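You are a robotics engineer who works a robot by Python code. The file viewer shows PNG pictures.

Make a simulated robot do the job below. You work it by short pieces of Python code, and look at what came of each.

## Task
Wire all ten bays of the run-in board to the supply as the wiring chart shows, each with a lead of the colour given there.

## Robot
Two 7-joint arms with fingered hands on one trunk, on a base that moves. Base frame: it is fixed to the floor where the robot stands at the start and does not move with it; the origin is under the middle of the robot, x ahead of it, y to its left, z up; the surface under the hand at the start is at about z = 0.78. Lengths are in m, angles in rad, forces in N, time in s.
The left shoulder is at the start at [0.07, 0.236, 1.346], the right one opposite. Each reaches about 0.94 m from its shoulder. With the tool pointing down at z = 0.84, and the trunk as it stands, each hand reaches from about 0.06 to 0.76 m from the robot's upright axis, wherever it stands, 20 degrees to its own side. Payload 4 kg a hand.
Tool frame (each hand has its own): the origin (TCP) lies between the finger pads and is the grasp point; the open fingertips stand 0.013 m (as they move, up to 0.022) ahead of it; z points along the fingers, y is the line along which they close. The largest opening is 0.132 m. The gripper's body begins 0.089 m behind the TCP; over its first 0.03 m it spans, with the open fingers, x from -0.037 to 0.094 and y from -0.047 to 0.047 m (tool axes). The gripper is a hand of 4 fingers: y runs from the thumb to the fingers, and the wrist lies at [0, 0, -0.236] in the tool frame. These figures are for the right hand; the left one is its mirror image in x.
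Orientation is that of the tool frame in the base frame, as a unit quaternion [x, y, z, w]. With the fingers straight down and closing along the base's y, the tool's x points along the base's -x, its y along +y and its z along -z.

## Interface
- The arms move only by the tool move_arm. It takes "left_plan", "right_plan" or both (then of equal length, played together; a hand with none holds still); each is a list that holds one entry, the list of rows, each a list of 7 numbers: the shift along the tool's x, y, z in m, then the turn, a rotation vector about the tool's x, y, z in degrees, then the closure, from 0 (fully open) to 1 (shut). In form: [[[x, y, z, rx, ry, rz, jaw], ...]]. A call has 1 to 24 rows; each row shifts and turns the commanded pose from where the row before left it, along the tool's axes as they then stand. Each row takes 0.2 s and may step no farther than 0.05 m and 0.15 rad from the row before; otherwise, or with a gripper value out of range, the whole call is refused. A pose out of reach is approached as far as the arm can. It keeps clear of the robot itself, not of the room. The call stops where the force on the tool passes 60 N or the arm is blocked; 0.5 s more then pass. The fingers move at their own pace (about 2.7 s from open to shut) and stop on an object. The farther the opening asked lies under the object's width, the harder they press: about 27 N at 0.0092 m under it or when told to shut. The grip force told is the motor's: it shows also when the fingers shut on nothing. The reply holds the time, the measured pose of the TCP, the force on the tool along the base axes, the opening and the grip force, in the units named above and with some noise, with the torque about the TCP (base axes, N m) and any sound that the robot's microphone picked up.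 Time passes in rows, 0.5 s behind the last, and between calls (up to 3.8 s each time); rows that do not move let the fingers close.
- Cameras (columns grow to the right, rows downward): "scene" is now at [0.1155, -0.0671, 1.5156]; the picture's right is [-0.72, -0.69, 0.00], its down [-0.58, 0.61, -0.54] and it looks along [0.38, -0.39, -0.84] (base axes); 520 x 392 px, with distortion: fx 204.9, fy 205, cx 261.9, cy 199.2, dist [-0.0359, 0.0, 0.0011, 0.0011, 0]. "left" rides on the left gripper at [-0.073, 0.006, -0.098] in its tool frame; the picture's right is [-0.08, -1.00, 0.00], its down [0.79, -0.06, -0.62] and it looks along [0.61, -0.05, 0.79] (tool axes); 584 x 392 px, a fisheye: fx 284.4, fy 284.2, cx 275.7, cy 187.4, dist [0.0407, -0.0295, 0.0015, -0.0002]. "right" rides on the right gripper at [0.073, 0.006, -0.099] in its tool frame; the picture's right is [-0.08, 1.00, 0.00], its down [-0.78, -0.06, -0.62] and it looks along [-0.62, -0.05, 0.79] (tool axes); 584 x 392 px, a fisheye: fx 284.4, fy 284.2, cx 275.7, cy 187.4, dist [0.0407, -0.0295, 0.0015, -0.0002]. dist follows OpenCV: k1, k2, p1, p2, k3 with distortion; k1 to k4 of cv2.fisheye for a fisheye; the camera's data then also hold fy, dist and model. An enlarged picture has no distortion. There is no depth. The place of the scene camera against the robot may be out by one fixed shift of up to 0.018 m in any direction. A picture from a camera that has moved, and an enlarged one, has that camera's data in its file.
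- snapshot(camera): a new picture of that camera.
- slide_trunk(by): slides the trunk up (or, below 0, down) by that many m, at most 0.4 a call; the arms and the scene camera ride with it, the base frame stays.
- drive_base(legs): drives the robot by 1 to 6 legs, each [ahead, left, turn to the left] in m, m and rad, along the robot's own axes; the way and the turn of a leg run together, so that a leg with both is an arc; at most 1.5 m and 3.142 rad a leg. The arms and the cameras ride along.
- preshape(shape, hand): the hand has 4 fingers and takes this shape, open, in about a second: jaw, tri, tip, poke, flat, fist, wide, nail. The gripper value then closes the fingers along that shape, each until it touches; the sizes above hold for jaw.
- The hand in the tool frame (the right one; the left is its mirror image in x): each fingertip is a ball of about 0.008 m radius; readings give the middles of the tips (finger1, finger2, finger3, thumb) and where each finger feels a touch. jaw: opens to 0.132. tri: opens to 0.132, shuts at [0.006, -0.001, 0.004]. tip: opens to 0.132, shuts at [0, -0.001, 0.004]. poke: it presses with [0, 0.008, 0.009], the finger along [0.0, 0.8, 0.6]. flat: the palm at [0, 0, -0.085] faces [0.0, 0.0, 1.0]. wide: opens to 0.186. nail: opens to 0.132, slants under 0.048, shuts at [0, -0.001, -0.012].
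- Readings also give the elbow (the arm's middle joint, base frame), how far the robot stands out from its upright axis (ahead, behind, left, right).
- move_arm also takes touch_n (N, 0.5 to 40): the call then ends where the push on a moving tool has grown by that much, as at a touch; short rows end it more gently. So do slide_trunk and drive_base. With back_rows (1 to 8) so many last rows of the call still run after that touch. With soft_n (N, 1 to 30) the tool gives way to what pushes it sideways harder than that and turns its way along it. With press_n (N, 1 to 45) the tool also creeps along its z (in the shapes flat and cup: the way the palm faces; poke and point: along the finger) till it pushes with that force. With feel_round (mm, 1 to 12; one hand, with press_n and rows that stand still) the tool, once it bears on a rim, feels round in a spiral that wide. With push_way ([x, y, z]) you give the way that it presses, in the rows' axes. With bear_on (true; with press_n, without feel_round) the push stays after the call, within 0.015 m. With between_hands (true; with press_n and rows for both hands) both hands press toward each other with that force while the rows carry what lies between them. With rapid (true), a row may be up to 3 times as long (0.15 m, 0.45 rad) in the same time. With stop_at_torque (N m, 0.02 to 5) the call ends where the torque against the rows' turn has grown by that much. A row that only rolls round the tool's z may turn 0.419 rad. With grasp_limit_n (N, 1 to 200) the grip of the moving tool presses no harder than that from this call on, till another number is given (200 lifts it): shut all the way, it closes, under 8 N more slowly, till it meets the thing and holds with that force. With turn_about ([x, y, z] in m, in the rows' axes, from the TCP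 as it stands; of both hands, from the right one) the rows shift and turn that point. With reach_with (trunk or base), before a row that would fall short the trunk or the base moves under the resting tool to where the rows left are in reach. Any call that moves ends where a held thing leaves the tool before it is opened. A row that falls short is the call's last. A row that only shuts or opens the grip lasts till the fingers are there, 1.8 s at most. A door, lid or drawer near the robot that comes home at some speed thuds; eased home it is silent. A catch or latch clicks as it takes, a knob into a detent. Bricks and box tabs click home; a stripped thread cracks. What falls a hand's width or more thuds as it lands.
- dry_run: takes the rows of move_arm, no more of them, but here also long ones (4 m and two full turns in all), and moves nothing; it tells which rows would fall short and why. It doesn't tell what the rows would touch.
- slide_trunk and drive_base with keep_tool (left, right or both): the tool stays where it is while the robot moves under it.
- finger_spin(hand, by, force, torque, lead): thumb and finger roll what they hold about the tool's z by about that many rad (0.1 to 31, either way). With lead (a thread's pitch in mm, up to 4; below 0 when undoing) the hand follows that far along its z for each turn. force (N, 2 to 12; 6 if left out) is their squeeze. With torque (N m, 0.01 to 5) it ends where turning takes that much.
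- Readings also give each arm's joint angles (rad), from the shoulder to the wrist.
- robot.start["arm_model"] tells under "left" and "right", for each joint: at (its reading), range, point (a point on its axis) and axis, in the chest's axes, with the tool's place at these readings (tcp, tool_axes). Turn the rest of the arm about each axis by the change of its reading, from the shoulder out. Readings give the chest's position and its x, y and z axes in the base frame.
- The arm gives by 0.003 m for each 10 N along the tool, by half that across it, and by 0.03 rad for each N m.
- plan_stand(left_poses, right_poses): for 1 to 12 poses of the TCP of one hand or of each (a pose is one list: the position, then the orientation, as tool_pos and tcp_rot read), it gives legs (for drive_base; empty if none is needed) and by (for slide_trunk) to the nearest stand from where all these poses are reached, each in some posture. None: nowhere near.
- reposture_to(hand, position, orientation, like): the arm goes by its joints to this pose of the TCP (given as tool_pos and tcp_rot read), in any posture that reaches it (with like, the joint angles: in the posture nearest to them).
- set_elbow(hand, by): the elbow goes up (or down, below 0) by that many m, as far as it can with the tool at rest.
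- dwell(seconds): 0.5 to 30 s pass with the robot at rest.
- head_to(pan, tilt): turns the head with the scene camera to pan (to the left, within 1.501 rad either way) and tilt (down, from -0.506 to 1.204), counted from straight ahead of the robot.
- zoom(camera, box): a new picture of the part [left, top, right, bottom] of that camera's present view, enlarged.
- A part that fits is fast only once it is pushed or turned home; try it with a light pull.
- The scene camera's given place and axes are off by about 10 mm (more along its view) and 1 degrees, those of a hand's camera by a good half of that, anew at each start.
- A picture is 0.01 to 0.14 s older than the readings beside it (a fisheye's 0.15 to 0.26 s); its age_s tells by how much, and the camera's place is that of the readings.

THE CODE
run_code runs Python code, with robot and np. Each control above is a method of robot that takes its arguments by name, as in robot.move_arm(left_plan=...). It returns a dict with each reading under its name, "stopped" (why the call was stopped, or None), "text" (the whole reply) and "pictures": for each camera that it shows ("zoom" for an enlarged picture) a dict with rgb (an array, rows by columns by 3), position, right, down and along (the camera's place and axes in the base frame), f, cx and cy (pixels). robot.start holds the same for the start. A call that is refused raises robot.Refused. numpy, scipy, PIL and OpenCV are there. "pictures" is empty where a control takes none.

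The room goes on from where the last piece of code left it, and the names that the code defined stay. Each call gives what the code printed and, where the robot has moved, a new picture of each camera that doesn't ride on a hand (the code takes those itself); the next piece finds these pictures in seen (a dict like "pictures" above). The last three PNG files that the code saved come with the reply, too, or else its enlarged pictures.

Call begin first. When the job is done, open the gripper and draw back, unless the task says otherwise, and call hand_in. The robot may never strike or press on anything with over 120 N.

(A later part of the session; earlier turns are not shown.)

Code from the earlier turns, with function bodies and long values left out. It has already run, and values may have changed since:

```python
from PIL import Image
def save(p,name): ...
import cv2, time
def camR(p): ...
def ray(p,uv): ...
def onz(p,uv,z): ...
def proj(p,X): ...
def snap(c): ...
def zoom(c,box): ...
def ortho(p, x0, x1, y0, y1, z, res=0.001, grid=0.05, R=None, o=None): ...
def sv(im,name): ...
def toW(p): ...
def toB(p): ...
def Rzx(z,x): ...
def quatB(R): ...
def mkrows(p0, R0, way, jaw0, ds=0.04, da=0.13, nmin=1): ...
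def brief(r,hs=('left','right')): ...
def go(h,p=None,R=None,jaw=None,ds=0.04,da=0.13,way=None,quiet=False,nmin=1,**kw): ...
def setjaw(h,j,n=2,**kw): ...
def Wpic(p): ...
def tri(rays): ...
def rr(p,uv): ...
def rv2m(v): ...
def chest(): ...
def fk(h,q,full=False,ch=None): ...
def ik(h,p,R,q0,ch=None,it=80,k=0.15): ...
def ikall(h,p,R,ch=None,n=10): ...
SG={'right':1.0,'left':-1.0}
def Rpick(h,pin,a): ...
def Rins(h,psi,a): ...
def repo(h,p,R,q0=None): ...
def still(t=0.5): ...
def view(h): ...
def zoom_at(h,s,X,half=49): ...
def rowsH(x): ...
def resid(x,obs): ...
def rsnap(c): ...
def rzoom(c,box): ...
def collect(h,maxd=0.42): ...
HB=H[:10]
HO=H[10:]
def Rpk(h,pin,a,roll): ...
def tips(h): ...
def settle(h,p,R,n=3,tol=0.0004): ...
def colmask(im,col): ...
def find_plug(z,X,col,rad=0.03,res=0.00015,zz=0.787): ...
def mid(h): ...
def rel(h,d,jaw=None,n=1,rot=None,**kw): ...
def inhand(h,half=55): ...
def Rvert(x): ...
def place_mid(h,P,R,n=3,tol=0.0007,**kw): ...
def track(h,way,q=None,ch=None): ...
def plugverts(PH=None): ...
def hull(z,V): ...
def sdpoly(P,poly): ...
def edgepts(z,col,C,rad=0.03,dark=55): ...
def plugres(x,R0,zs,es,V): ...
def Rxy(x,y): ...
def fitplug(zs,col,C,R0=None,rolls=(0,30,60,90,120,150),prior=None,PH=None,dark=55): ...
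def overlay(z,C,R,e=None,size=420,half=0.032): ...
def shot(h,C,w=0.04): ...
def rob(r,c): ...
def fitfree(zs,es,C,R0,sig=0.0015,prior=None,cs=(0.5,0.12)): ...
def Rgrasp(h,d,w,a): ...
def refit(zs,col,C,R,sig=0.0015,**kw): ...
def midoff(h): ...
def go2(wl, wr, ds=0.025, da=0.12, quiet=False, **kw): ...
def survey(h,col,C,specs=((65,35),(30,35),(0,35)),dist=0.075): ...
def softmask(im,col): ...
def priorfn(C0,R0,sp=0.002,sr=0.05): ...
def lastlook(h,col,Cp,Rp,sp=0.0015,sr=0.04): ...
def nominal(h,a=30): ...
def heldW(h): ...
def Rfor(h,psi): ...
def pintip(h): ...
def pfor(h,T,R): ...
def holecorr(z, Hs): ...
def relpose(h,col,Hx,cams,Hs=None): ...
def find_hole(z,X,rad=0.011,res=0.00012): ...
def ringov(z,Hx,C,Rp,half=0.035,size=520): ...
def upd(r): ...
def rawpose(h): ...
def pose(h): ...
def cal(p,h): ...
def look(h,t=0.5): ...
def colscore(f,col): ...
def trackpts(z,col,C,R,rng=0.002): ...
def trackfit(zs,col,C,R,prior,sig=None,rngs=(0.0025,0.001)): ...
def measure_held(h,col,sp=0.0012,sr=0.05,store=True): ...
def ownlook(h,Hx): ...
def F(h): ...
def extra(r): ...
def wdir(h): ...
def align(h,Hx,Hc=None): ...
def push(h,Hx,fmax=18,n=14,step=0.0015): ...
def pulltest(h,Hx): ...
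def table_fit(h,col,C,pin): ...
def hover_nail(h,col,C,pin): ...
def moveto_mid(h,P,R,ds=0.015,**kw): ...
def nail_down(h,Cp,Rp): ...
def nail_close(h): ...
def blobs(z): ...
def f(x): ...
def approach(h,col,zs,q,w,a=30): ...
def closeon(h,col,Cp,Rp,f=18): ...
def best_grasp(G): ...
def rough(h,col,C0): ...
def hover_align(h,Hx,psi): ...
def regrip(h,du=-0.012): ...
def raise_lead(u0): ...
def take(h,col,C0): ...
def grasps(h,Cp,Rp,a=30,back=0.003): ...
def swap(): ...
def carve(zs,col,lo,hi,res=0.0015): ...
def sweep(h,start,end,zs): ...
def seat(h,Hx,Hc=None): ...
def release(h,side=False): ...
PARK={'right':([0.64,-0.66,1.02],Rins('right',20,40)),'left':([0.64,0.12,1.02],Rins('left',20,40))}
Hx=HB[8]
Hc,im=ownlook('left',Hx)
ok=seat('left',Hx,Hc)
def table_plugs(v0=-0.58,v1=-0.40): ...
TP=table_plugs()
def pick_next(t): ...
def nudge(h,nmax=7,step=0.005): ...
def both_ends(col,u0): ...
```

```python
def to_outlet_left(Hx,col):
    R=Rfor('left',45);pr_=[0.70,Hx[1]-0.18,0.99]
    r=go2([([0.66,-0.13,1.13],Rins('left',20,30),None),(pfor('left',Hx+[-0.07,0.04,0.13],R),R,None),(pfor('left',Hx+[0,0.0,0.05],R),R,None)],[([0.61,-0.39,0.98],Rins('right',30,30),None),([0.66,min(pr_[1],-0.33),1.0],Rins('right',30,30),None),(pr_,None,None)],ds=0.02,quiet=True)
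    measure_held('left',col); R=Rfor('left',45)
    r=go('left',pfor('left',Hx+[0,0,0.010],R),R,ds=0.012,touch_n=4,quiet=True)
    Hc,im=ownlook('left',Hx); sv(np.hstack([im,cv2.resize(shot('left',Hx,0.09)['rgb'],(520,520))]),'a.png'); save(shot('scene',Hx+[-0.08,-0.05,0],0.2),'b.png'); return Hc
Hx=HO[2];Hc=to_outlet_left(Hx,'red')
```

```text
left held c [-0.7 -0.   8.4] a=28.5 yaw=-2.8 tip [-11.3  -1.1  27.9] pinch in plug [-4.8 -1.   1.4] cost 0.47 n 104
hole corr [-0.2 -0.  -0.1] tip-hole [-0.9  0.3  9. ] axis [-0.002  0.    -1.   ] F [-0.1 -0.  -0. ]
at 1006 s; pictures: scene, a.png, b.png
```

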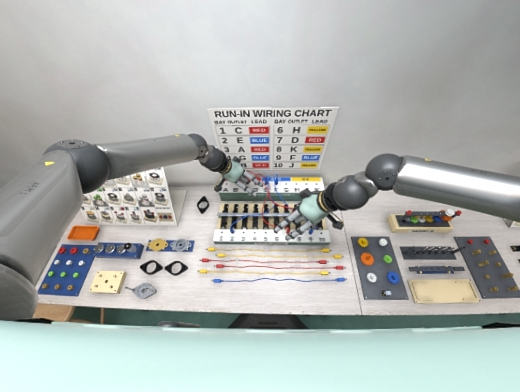

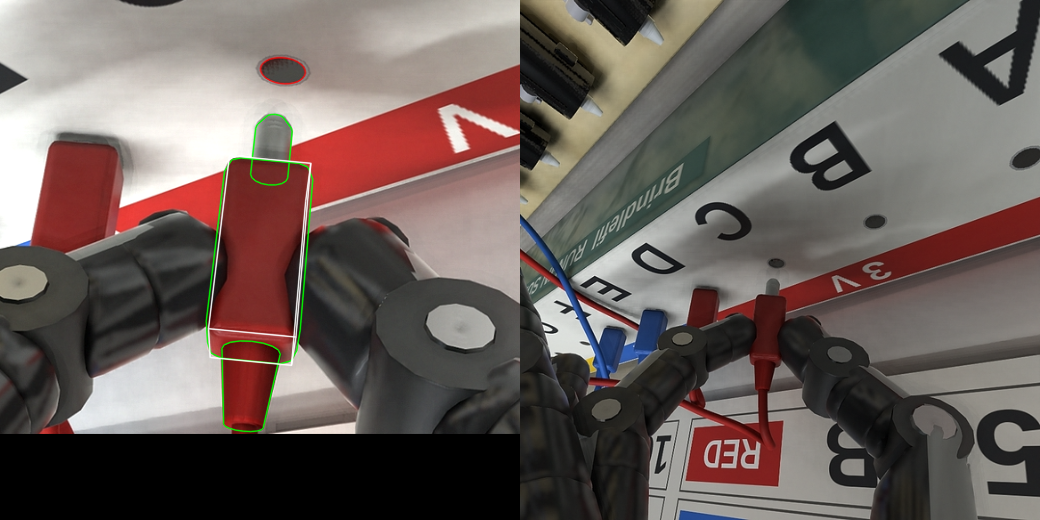

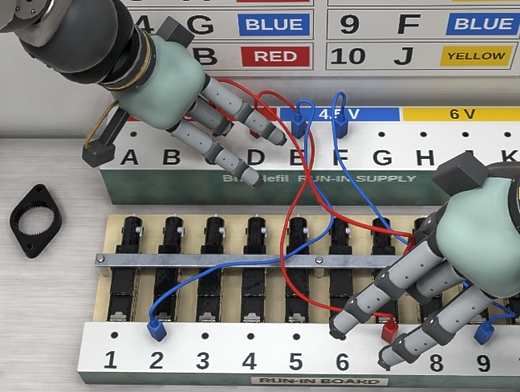

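```python
def to_bay(h,Hx,col,psi=32,via=None):
    R=Rfor(h,psi);p,_=pose(h)
    way=[([0.65,p[1],0.98],R,None),([0.65,Hx[1]-SG[h]*0.01,0.965],R,None)] if via is None else [(v,R,None) for v in via]
    r=go(h,way=way+[(pfor(h,Hx+[0,0,0.06],R),R,None)],ds=0.02,quiet=True)
    measure_held(h,col); R=Rfor(h,psi)
    r=go(h,pfor(h,Hx+[0,0,0.010],R),R,ds=0.012,touch_n=4,quiet=True)
    Hc,im=ownlook(h,Hx); o='left' if h=='right' else 'right'
    sv(np.hstack([im,cv2.resize(shot(h,Hx,0.09)['rgb'],(520,520)),cv2.resize(shot(o,Hx+[0.05,0,0.03],0.14)['rgb'],(520,520))]),'b.png'); return Hc
def park(h):
    s=SG[h];p,R=pose(h)
    r=go(h,way=[([min(p[0],0.80),p[1]-s*0.06,1.03],Rins(h,35,30),None),(*PARK[h],None)],ds=0.03,quiet=True)
ok=seat('left',Hx,Hc); print(ok)
if ok:
    release('left',True); look('left'); save(rsnap('left'),'c.png'); park('left')
    Hx=HB[0]; Hc=to_bay('right',Hx,'red',30)
```

```text
hole corr [-0.6 -0.2 -0.4] tip-hole [-0.5 -0.5  4.1] axis [-0.002  0.002 -1.   ] F [-0.5  0.1  0.3]
touch True tip-hole [ 0.7 -1.1 -1.3] [-0.   0.2  0.4]
push depth/force: ['-1.6/2.2', '-2.8/4.1', '-3.3/5.0', '-4.6/6.9', '-4.8/7.5', '-6.2/10.4', '-5.7/12.2', '-6.3/14.8', '-10.0/11.9 heard: snap'] F [-2.1  1.7 11.9] tip [  1.1  -1.3 -10. ]
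pull: ['-9.8/5.9', '-9.9/2.3', '-9.8/0.2', '-9.8/0.4', '-9.1/-1.6', '-8.7/-4.9']
rest F [-2.4 -0.2  0.9] [ 0.4 -0.9 -9.2]
True
right held c [ 1.3 -0.8  6.5] a=31.1 yaw=-3.0 tip [12.8 -1.9 25.5] pinch in plug [-3.2 -1.3 -0.1] cost 0.44 n 112
hole corr [-0.7 -0.1 -0.6] tip-hole [-0. -2.  9.] axis [-0.001 -0.004 -1.   ] F [-0.4  0.  -0.3]
at 1049 s; pictures: scene, a.png, c.png, b.png
```

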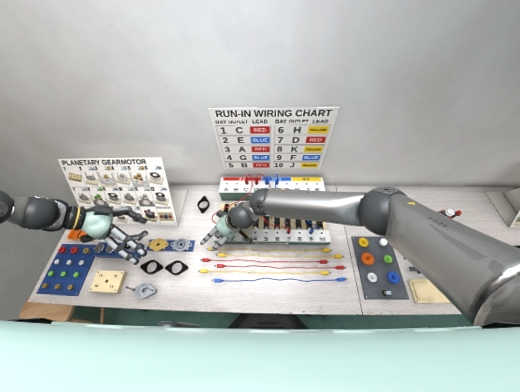

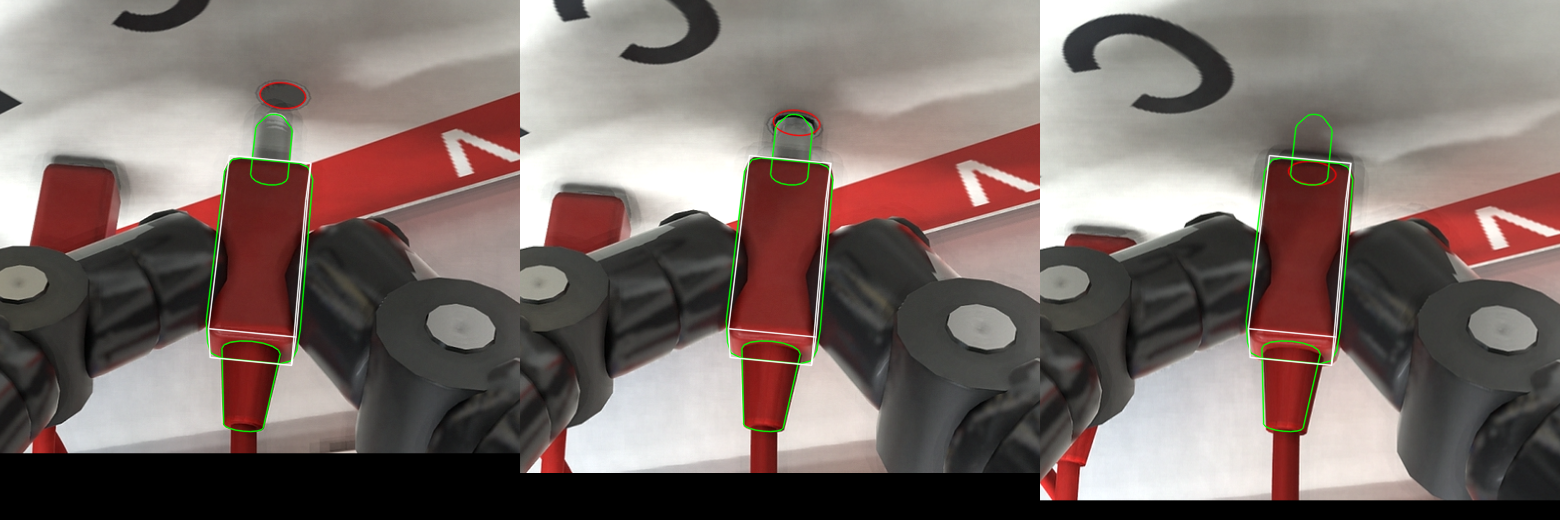

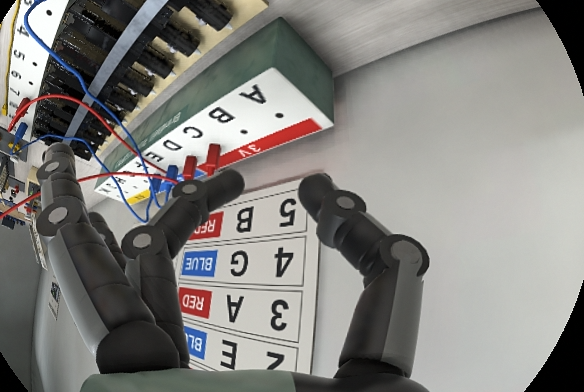

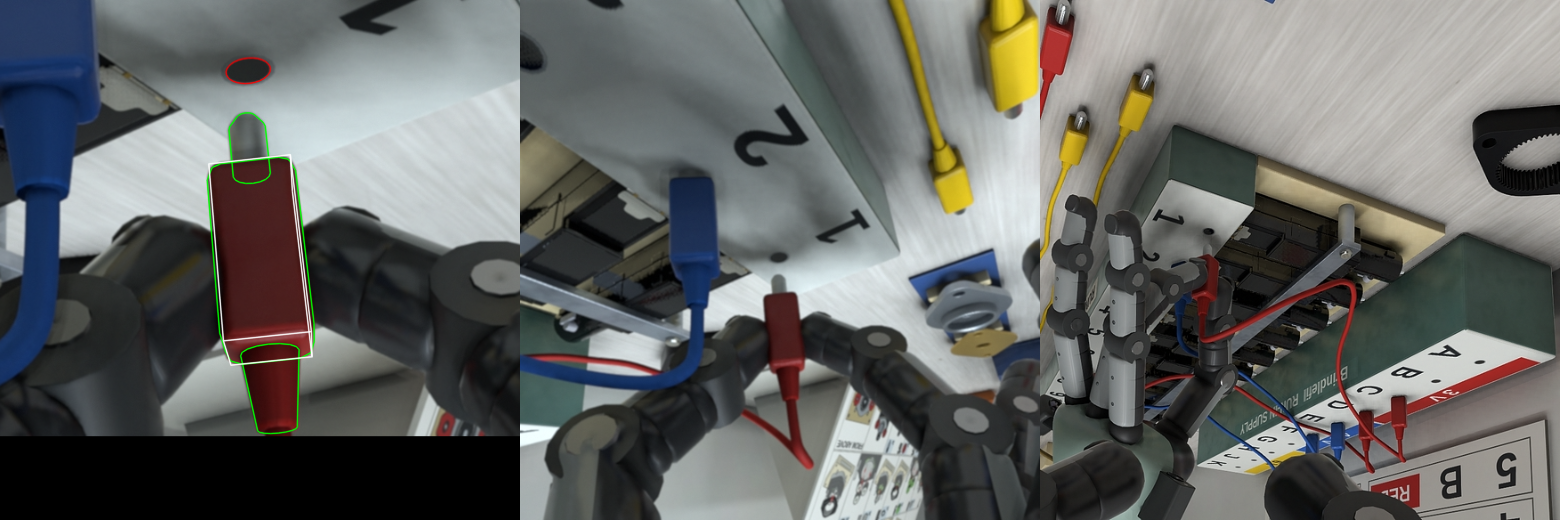

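```python
def release_up(h):
    r=rel(h,[0,0,0.0015]); r=setjaw(h,0.82,5)
    w=wdir(h);p,R=pose(h)
    return go(h,way=[(p+0.013*w+[0,0,0.022],R,None),(p+0.035*w+[-0.01,0,0.065],R,None),(p+0.05*w+[-0.04,0,0.11],R,None)],ds=0.012,touch_n=4,quiet=True)
ok=seat('right',Hx,Hc); print(ok)
if ok:
    release_up('right'); look('right'); save(rsnap('right'),'b.png')
    r=go('right',way=[([0.60,-0.30,1.0],Rins('right',25,30),None),([0.60,-0.62,1.0],Rins('right',15,20),None)],ds=0.035,quiet=True)
    save(rzoom('scene',[185,160,360,300]),'c.png'); TP=table_plugs()
```

```text
hole corr [-0.7  0.3 -0.2] tip-hole [ 0.2 -0.6  3.4] axis [-0.    -0.002 -1.   ] F [-0.3 -0.3 -0.1]
touch True tip-hole [-0.6  0.4 -1.3] [-0.1 -0.2  0.8]
push depth/force: ['-1.7/2.3', '-3.9/4.7', '-4.7/6.1', '-5.3/7.8', '-5.5/8.3', '-5.2/9.7', '-6.4/10.9', '-9.4/9.0 heard: snap'] F [-0.5 -0.8  9. ] tip [-0.2  0.8 -9.4]
pull: ['-9.3/5.7', '-8.9/2.8', '-8.9/2.5', '-8.4/0.4', '-8.2/-1.7', '-7.9/-5.2']
rest F [0.1 0.4 2.3] [-0.  -0.1 -8.4]
True
blue [ 0.5359 -0.5304] [ 0.06 -1.   -0.  ]
yellow [ 0.5596 -0.4728] [ 0. -1. -0.]
red [ 0.5786 -0.534 ] [ 0. -1. -0.]
red [ 0.6006 -0.4738] [ 0. -1. -0.]
yellow [ 0.6208 -0.534 ] [ 0. -1. -0.]
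yellow [ 0.6458 -0.4922] [ 0. -1. -0.]
at 1081 s; pictures: scene, a.png, b.png, c.png
```

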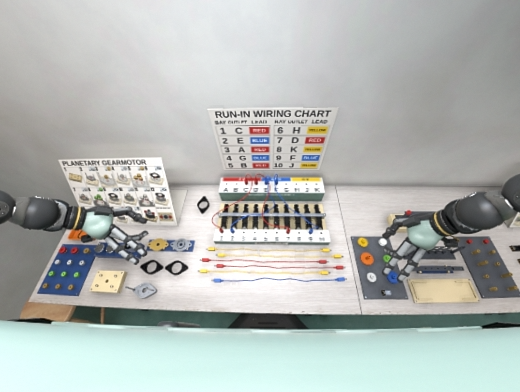

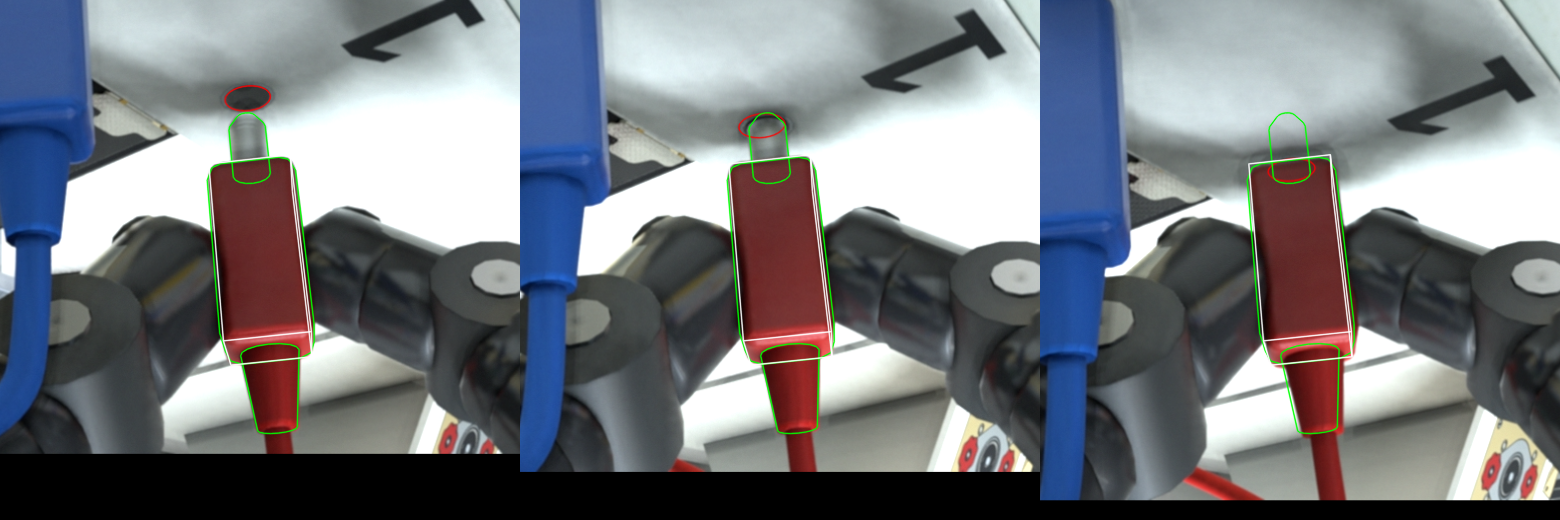

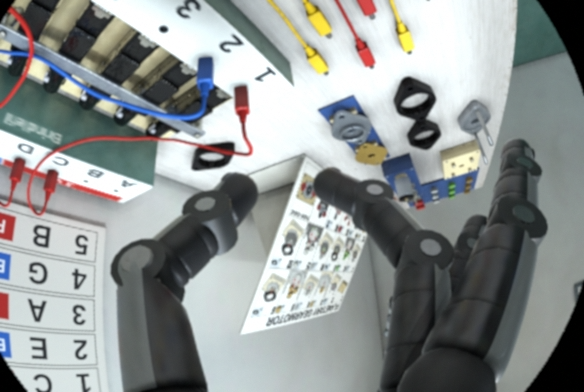

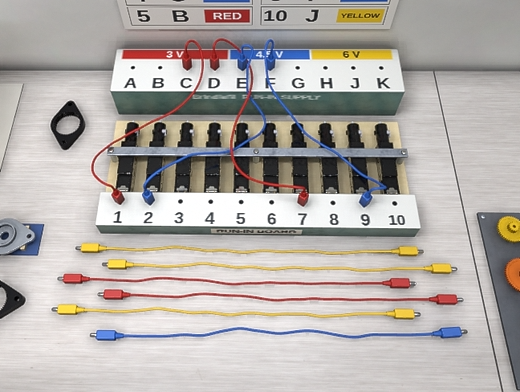

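```python
r=go('left',[0.56,0.14,1.02],Rins('left',10,40),jaw=0.55,quiet=True)
print(pick_next(TP[0]))
```

```text
table plug [ 0.5361 -0.5312  0.7853] pin [ 0.064 -0.998 -0.023] cost 1.70
True mid [ 0.5365 -0.5307  0.796 ] touch [None, None, None, [-0.0006, -0.04, -0.0078]] [None, None, None, [0.0001, -0.0406, -0.0072]]
0 [ 0.5323 -0.5308  0.797 ] [None, None, None, [-0.0001, -0.0416, -0.0084]]
1 [ 0.527  -0.5306  0.7892] [None, [0.0001, 0.0159, -0.0028], None, [-0.0003, -0.0206, -0.0035]]
closed w 0.0085 g 6.1 [[0.023, 0.0929, 0.003], [0.0, 0.0055, -0.0111], [-0.0229, 0.0928, 0.0018], [-0.001, -0.0074, -0.0131]] mid [ 0.5278 -0.5305  0.7922]
lifted w 0.0085 g 6.0 [None, [0.0002, 0.0046, -0.0108], None, [-0.0009, -0.0066, -0.0118]] None
True
at 1103 s; pictures: scene, a.png
```

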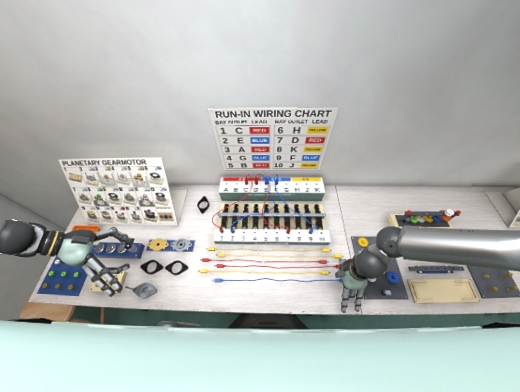

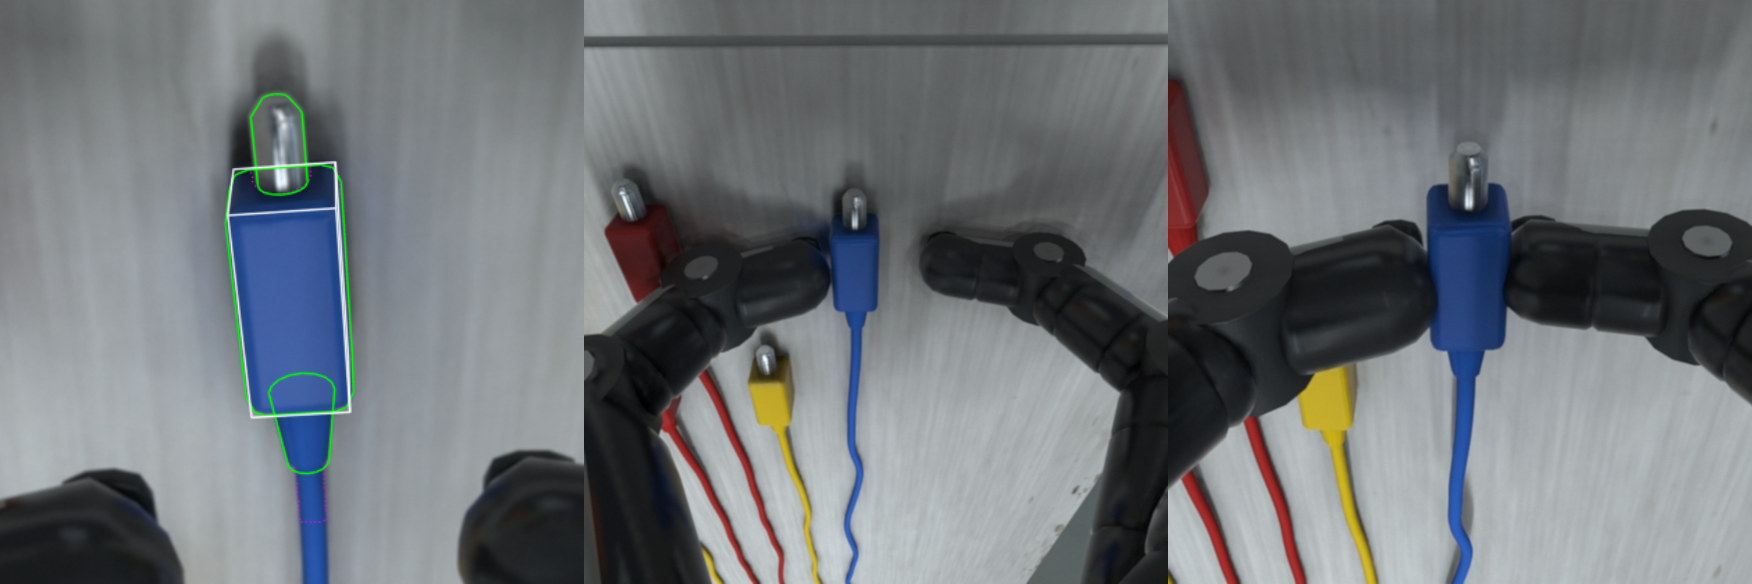

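```python
print(both_ends('blue',0.53))
```

```text
right w 0.0074
rough [ 0.5729 -0.1612  0.9041]
costs [np.float64(8.75), np.float64(8.75), np.float64(15.48)] C [ 0.5717 -0.158   0.9034] d [-0.0096 -0.0251 -0.9996] n [ 0.9977  0.0668 -0.0112] [[0.1, 0.2, 0.0], [0.4, 0.4, -0.5], [-0.0, -0.1, 0.4]]
w [-1.   -0.07  0.01] z [ 0.49  0.01 -0.87] err 0.0412 margin 0.0 dev 1.2 cam [ 0.447 -0.167  0.955]
w [-0.07  1.   -0.02] z [ 0.03 -0.52 -0.85] err 0.0 margin 0.29 dev 0.37 cam [ 0.562 -0.032  0.951]
fit 10.56 [ 0.5715 -0.158   0.9027] [-0.0095 -0.0251 -0.9996] [ 0.9975  0.0693 -0.0112] [[0.3, 0.2, 0.8], [0.8, 0.4, 0.2], [0.3, -0.3, 1.0], [-0.2, 0.1, -0.3]]
shift (plug frame) [0.8 1.8 0.2] rot [-1.   0.6 -0.1] cost 2.43
corr [ 0.8 -0.3 -1.7]
w 0.0071 g 18.0 [None, [0.0002, 0.0055, 0.0049], None, [0.0001, -0.007, 0.004]]
left held c [-2.1 -0.8  7.1] a=30.9 yaw=-3.1 tip [-13.5  -2.   26.1] pinch in plug [-3.8 -0.9 -0.5] cost 0.47 n 102
left held c [-2.2 -0.9  6.9] a=31.0 yaw=-3.1 tip [-13.6  -2.1  25.9] pinch in plug [-3.7 -0.8 -0.7] cost 0.36 n 98
before release 0.0076 0.0075 [ 0.2 -0.1  0.1] [-0.1 -0.  -0.1]
rough [ 0.6099 -0.3086  0.8876]
costs [np.float64(11.53), np.float64(11.53), np.float64(11.53)] C [ 0.6082 -0.3013  0.8827] d [-0.2577  0.2296 -0.9386] n [ 0.6732  0.7395 -0.004 ] [[0.2, 0.4, 1.0], [0.0, 0.0, 0.1], [0.5, -0.5, -1.3]]
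w [-0.67 -0.74  0.  ] z [ 0.11  0.57 -0.81] err 0.0 margin 0.4 dev 0.46 cam [ 0.535 -0.405  0.931]
w [ 0.69 -0.63 -0.35] z [-0.57  0.52 -0.64] err 0.0 margin 0.39 dev 1.31 cam [ 0.707 -0.394  0.887]
fit 16.03 [ 0.6078 -0.3011  0.8826] [-0.2591  0.2271 -0.9388] [ 0.6762  0.7367 -0.0084] [[0.4, 0.2, 1.3], [0.4, -0.1, 0.3], [1.0, -0.4, -1.2], [-0.2, 0.1, -0.1]]
shift (plug frame) [ 0.3 -0.2  0.2] rot [-1.   0.3 -1. ] cost 4.35
corr [-1.2  0.3 -0.5]
w 0.0086 g 17.8 [None, [0.0, 0.007, 0.0039], None, [0.0, -0.0053, 0.0037]]
right held c [1.1 1.4 7.1] a=30.2 yaw=-2.9 tip [12.3  0.2 26.2] pinch in plug [-3.  -1.2 -0.6] cost 0.44 n 87
right held c [1.1 1.3 7.2] a=30.0 yaw=-3.0 tip [12.1  0.2 26.4] pinch in plug [-3.1 -1.2 -0.6] cost 0.52 n 93
True
at 1191 s; pictures: scene, b.png, a.png
```

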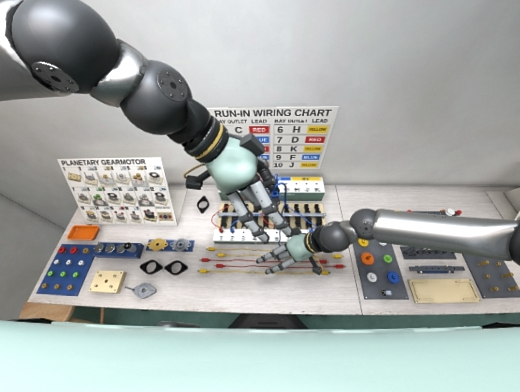

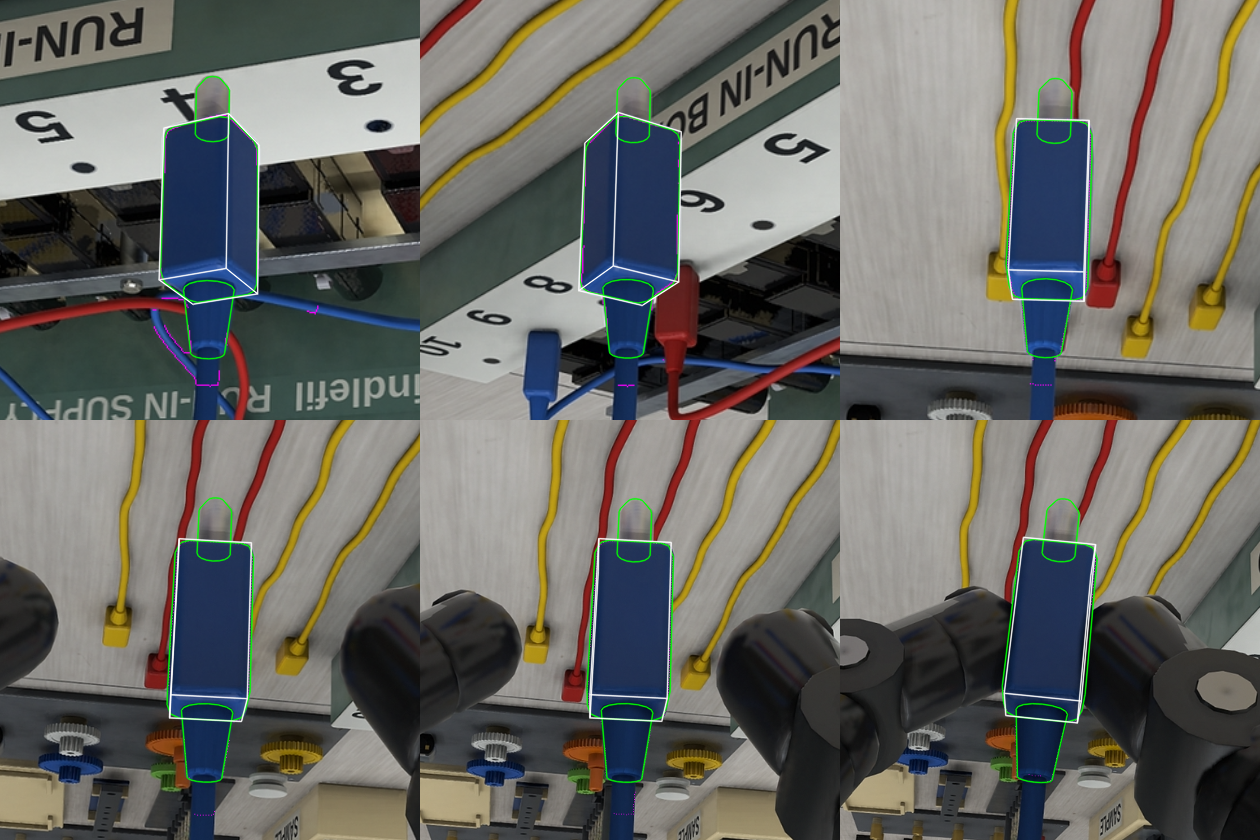

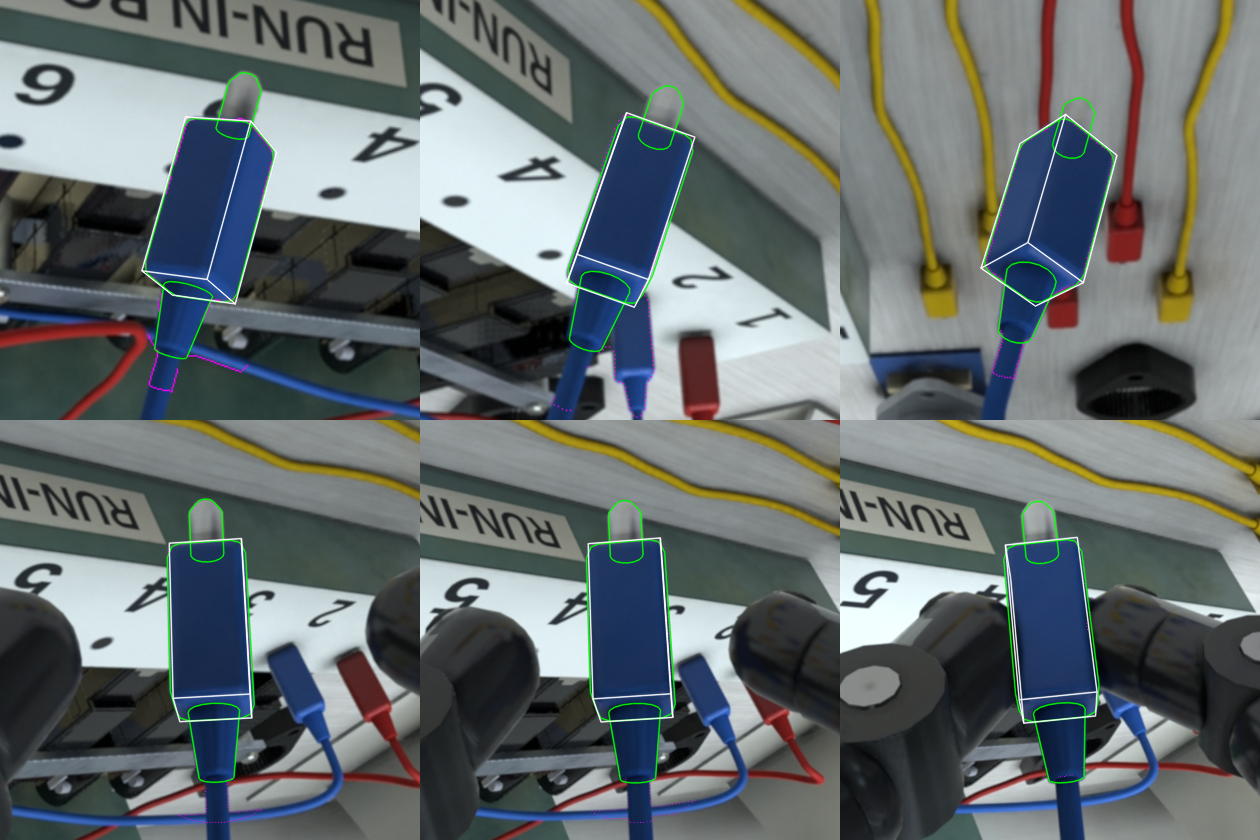

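```python
def to_outlet_right(Hx,col):
    R=Rfor('right',45);pl_=[0.70,Hx[1]+0.16,1.0]
    r=go2([([0.62,-0.19,1.12],Rins('left',20,30),None),([0.67,max(pl_[1],-0.22),1.03],Rins('left',30,30),None),(pl_,None,None)],[([0.62,-0.43,1.0],Rins('right',30,30),None),(pfor('right',Hx+[-0.08,-0.06,0.13],R),R,None),(pfor('right',Hx+[0,0.0,0.055],R),R,None)],ds=0.02,quiet=True)
    measure_held('right',col); R=Rfor('right',45)
    r=go('right',pfor('right',Hx+[0,0,0.010],R),R,ds=0.012,touch_n=4,quiet=True)
    Hc,im=ownlook('right',Hx); sv(np.hstack([im,cv2.resize(shot('right',Hx,0.09)['rgb'],(520,520)),cv2.resize(shot('left',Hx,0.09)['rgb'],(520,520))]),'a.png'); save(shot('scene',Hx+[-0.08,0.05,0],0.2),'b.png'); return Hc
Hx=HO[6];Hc=to_outlet_right(Hx,'blue')
```

```text
right held c [1.2 1.3 7.1] a=30.2 yaw=-3.4 tip [12.4  0.  26.3] pinch in plug [-3.  -0.7 -0.3] cost 0.49 n 113
hole corr [-0.5  0.7  0.2] tip-hole [-1.8 -1.9  8.6] axis [-0.    -0.005 -1.   ] F [ 0.  -0.1  0.1]
at 1202 s; pictures: scene, a.png, b.png
```

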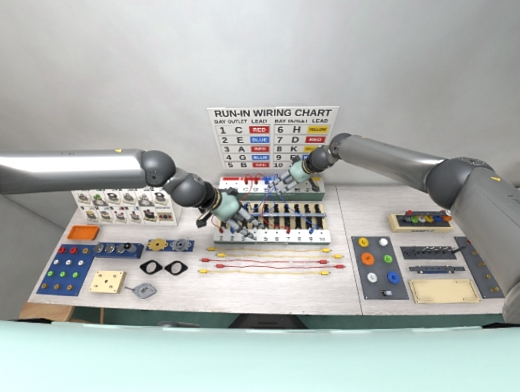

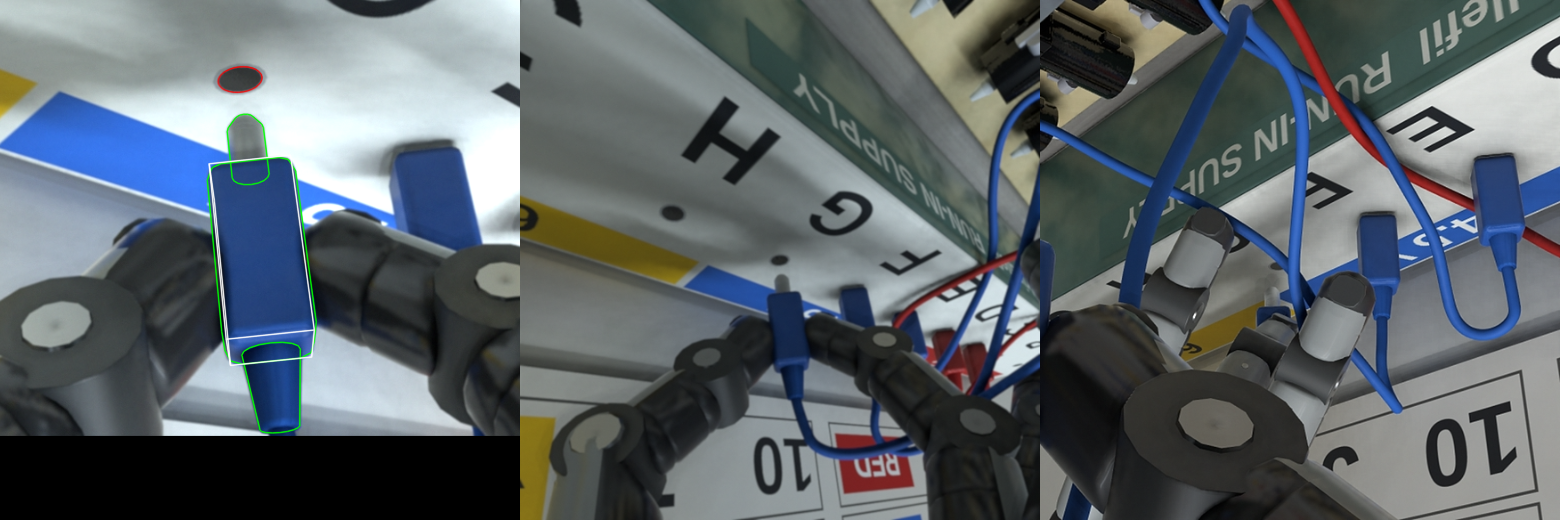

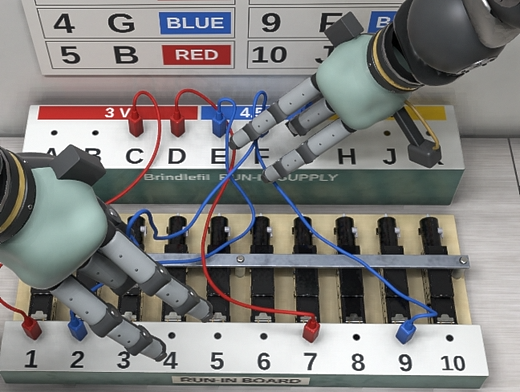

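```python
ok=seat('right',Hx,Hc); print(ok)
if ok:
    release('right'); look('right'); save(rsnap('right'),'c.png'); park('right')
    Hx=HB[3]; Hc=to_bay('left',Hx,'blue',35)
```

```text
hole corr [0.1 0.1 0.2] tip-hole [0.9 0.1 3.6] axis [ 0.001 -0.005 -1.   ] F [0.2 0.2 0.3]
touch True tip-hole [ 0.8  0.3 -2.1] [-0.4  0.3  0.6]
push depth/force: ['-1.9/3.0', '-2.6/3.8', '-4.1/5.3', '-4.8/6.0', '-5.4/7.9', '-5.3/9.3', '-5.8/11.2', '-9.4/8.6 heard: snap'] F [-1.1  0.5  8.6] tip [ 0.6  1.1 -9.4]
pull: ['-9.4/4.9', '-9.1/1.6', '-9.0/0.4', '-8.2/-1.7', '-8.1/-4.4']
rest F [-2.8  0.8  1.8] [ 0.6  0.2 -8.8]
True
left held c [-2.2 -1.   6.6] a=31.0 yaw=-4.0 tip [-13.6  -2.6  25.6] pinch in plug [-3.5 -0.7 -0.9] cost 0.35 n 81
hole corr [-1.  -1.3  0.8] tip-hole [ 0.6  1.4 11.3] axis [ 0.005 -0.    -1.   ] F [-0.3  0.   0.2]
at 1238 s; pictures: scene, a.png, c.png, b.png
```

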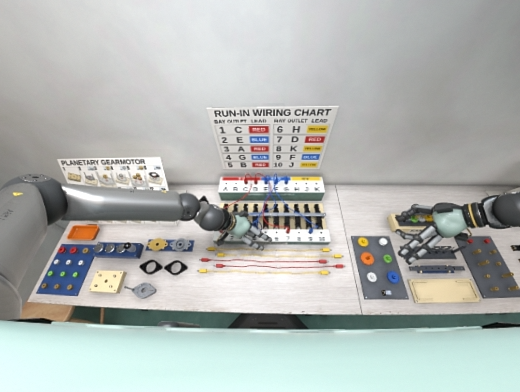

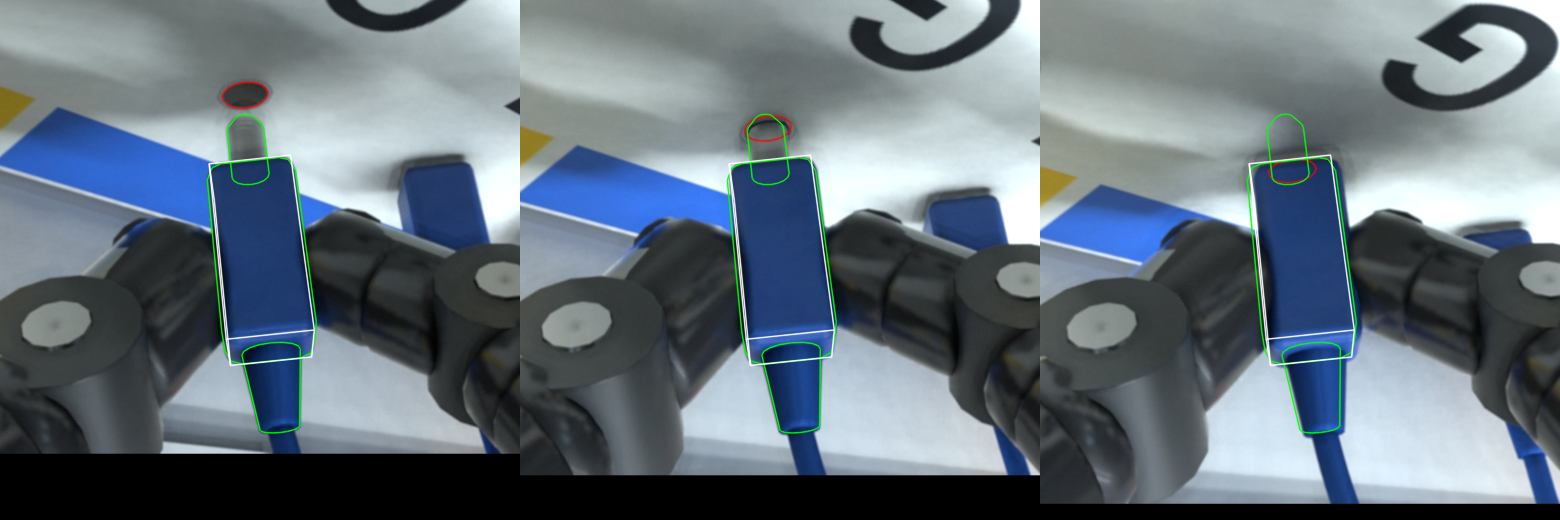

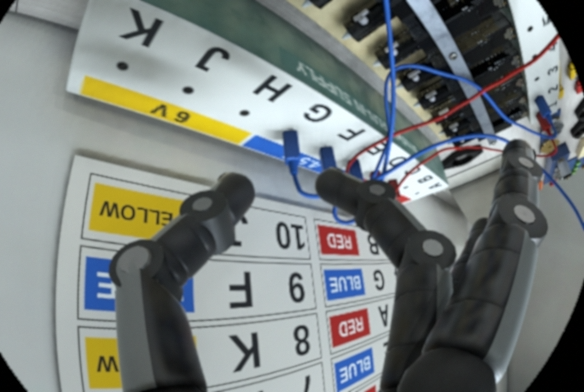

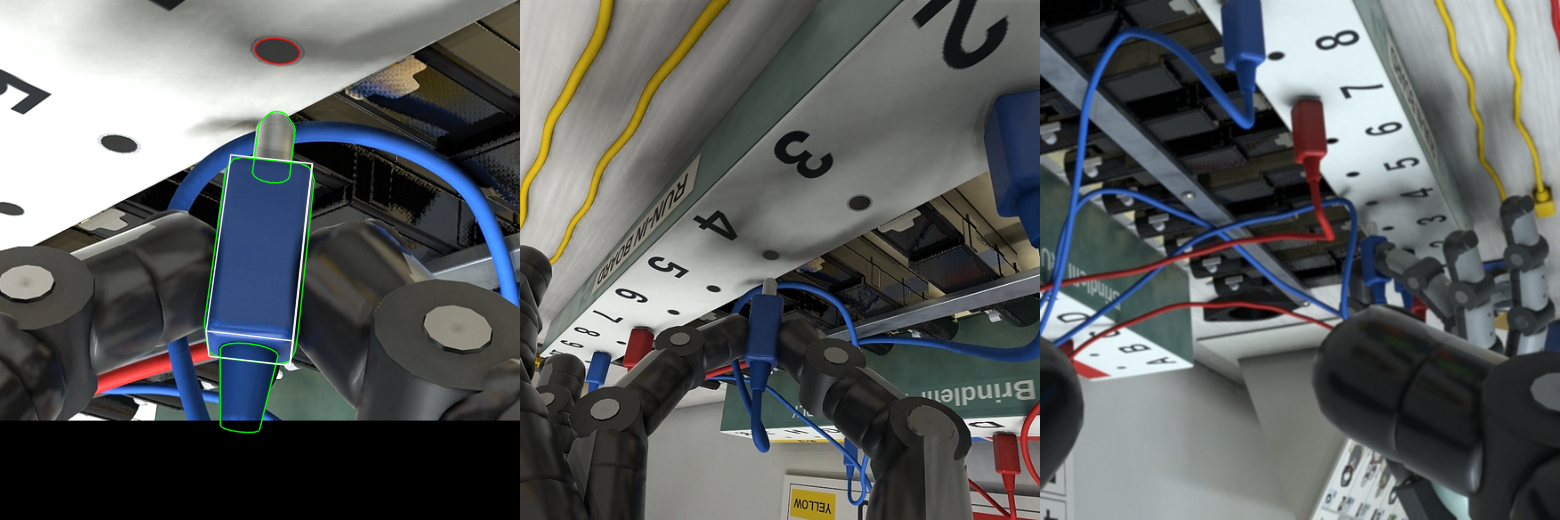

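```python
def finish_left():
    release_up('left'); look('left'); save(rsnap('left'),'b.png')
    r=go('left',way=[([0.60,pose('left')[0][1]+0.05,1.0],Rins('left',25,35),None),([0.56,0.14,1.02],Rins('left',10,40),0.55)],ds=0.035,quiet=True)
    save(rzoom('scene',[195,165,345,280]),'c.png')
ok=seat('left',Hx,Hc); print(ok)
if ok: finish_left(); TP=table_plugs()
```

```text
hole corr [-1.  -0.7  0. ] tip-hole [ 0.1 -0.8  2.6] axis [ 0.004  0.001 -1.   ] F [-0.5 -0.3 -0.1]
touch True tip-hole [ 0.1 -1.2 -2. ] [-0.7  0.1 -0.2]
push depth/force: ['-2.1/2.9', '-2.3/3.6', '-4.2/5.3', '-4.3/7.8', '-4.8/9.5', '-6.4/10.5', '-9.0/9.3 heard: snap'] F [-1.   0.1  9.3] tip [ 0.2 -0.9 -9. ]
pull: ['-9.0/4.0', '-8.4/4.2', '-7.5/-0.7', '-7.8/-3.4']
rest F [-0.5  0.7  3.2] [ 0.1 -0.7 -7.9]
True
yellow [ 0.5592 -0.4724] [ 0. -1. -0.]
red [ 0.5824 -0.5334] [ 0. -1. -0.]
red [ 0.6002 -0.4736] [ 0. -1. -0.]
yellow [ 0.62   -0.5336] [ 0. -1. -0.]
yellow [ 0.6452 -0.4916] [ 0. -1. -0.]
at 1267 s; pictures: scene, a.png, b.png, c.png
```

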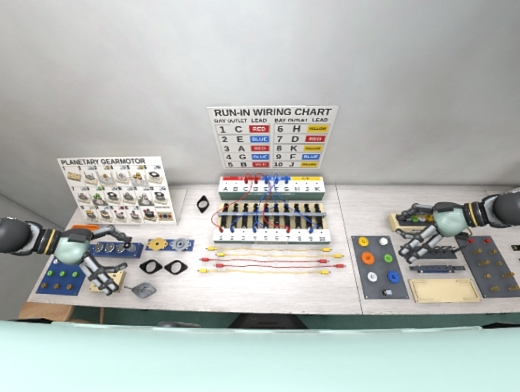

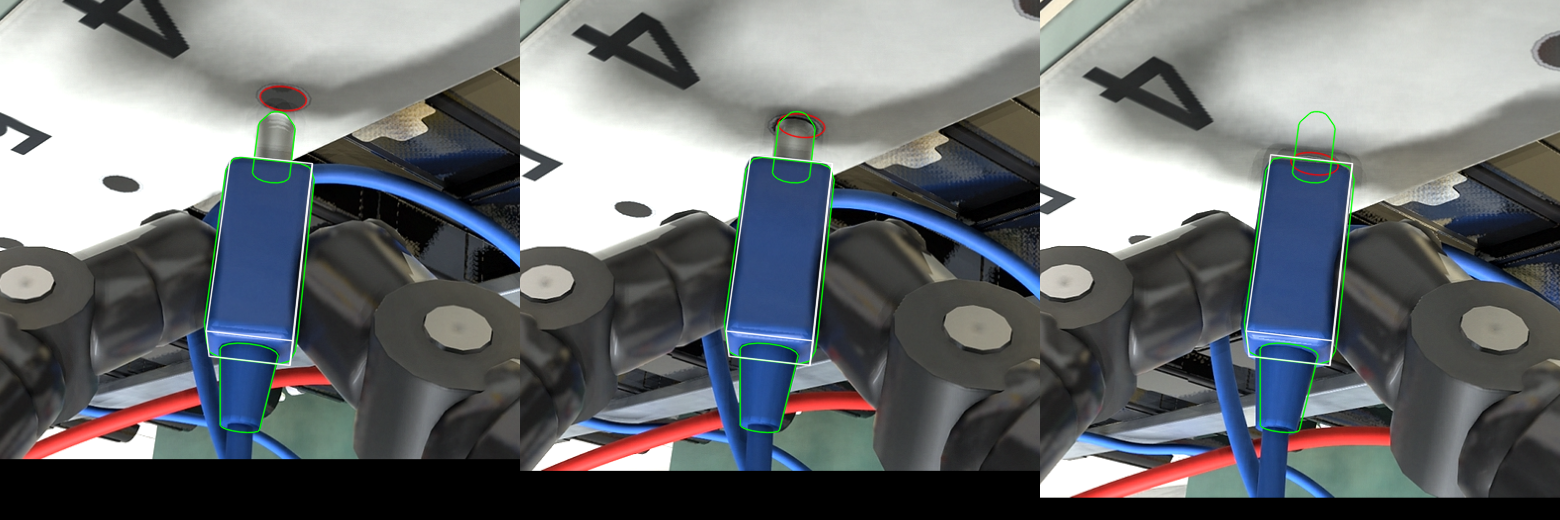

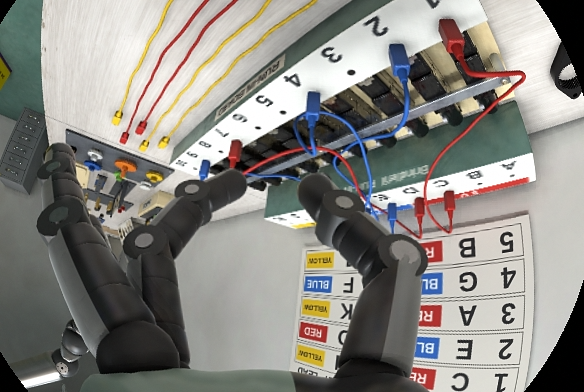

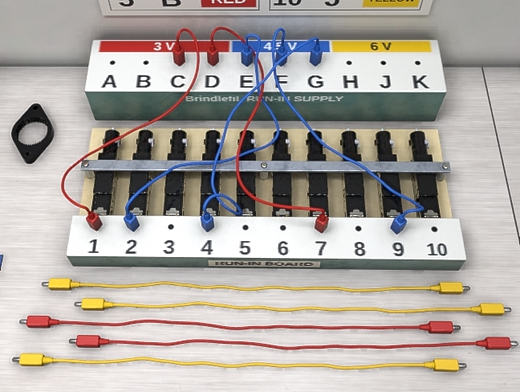

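```python
print(pick_next(TP[0]))
```

```text
table plug [ 0.5596 -0.4734  0.785 ] pin [-0.024 -1.    -0.01 ] cost 1.50
True mid [ 0.56   -0.4739  0.7968] touch None None
0 [ 0.5549 -0.4742  0.7969] [None, None, None, [0.0006, -0.0422, -0.0077]]
1 [ 0.548  -0.4749  0.7885] [None, [0.0008, 0.018, -0.003], None, [-0.0002, -0.0212, -0.0029]]
closed w 0.0079 g 5.8 [[0.0233, 0.0908, 0.0022], [-0.0001, 0.004, -0.0107], [-0.0232, 0.0931, 0.0021], [0.0001, -0.0088, -0.0129]] mid [ 0.55   -0.4752  0.792 ]
lifted w 0.0079 g 6.0 [None, [-0.0004, 0.0045, -0.0116], None, [0.0002, -0.0079, -0.0128]] None
True
at 1288 s; pictures: scene, a.png
```

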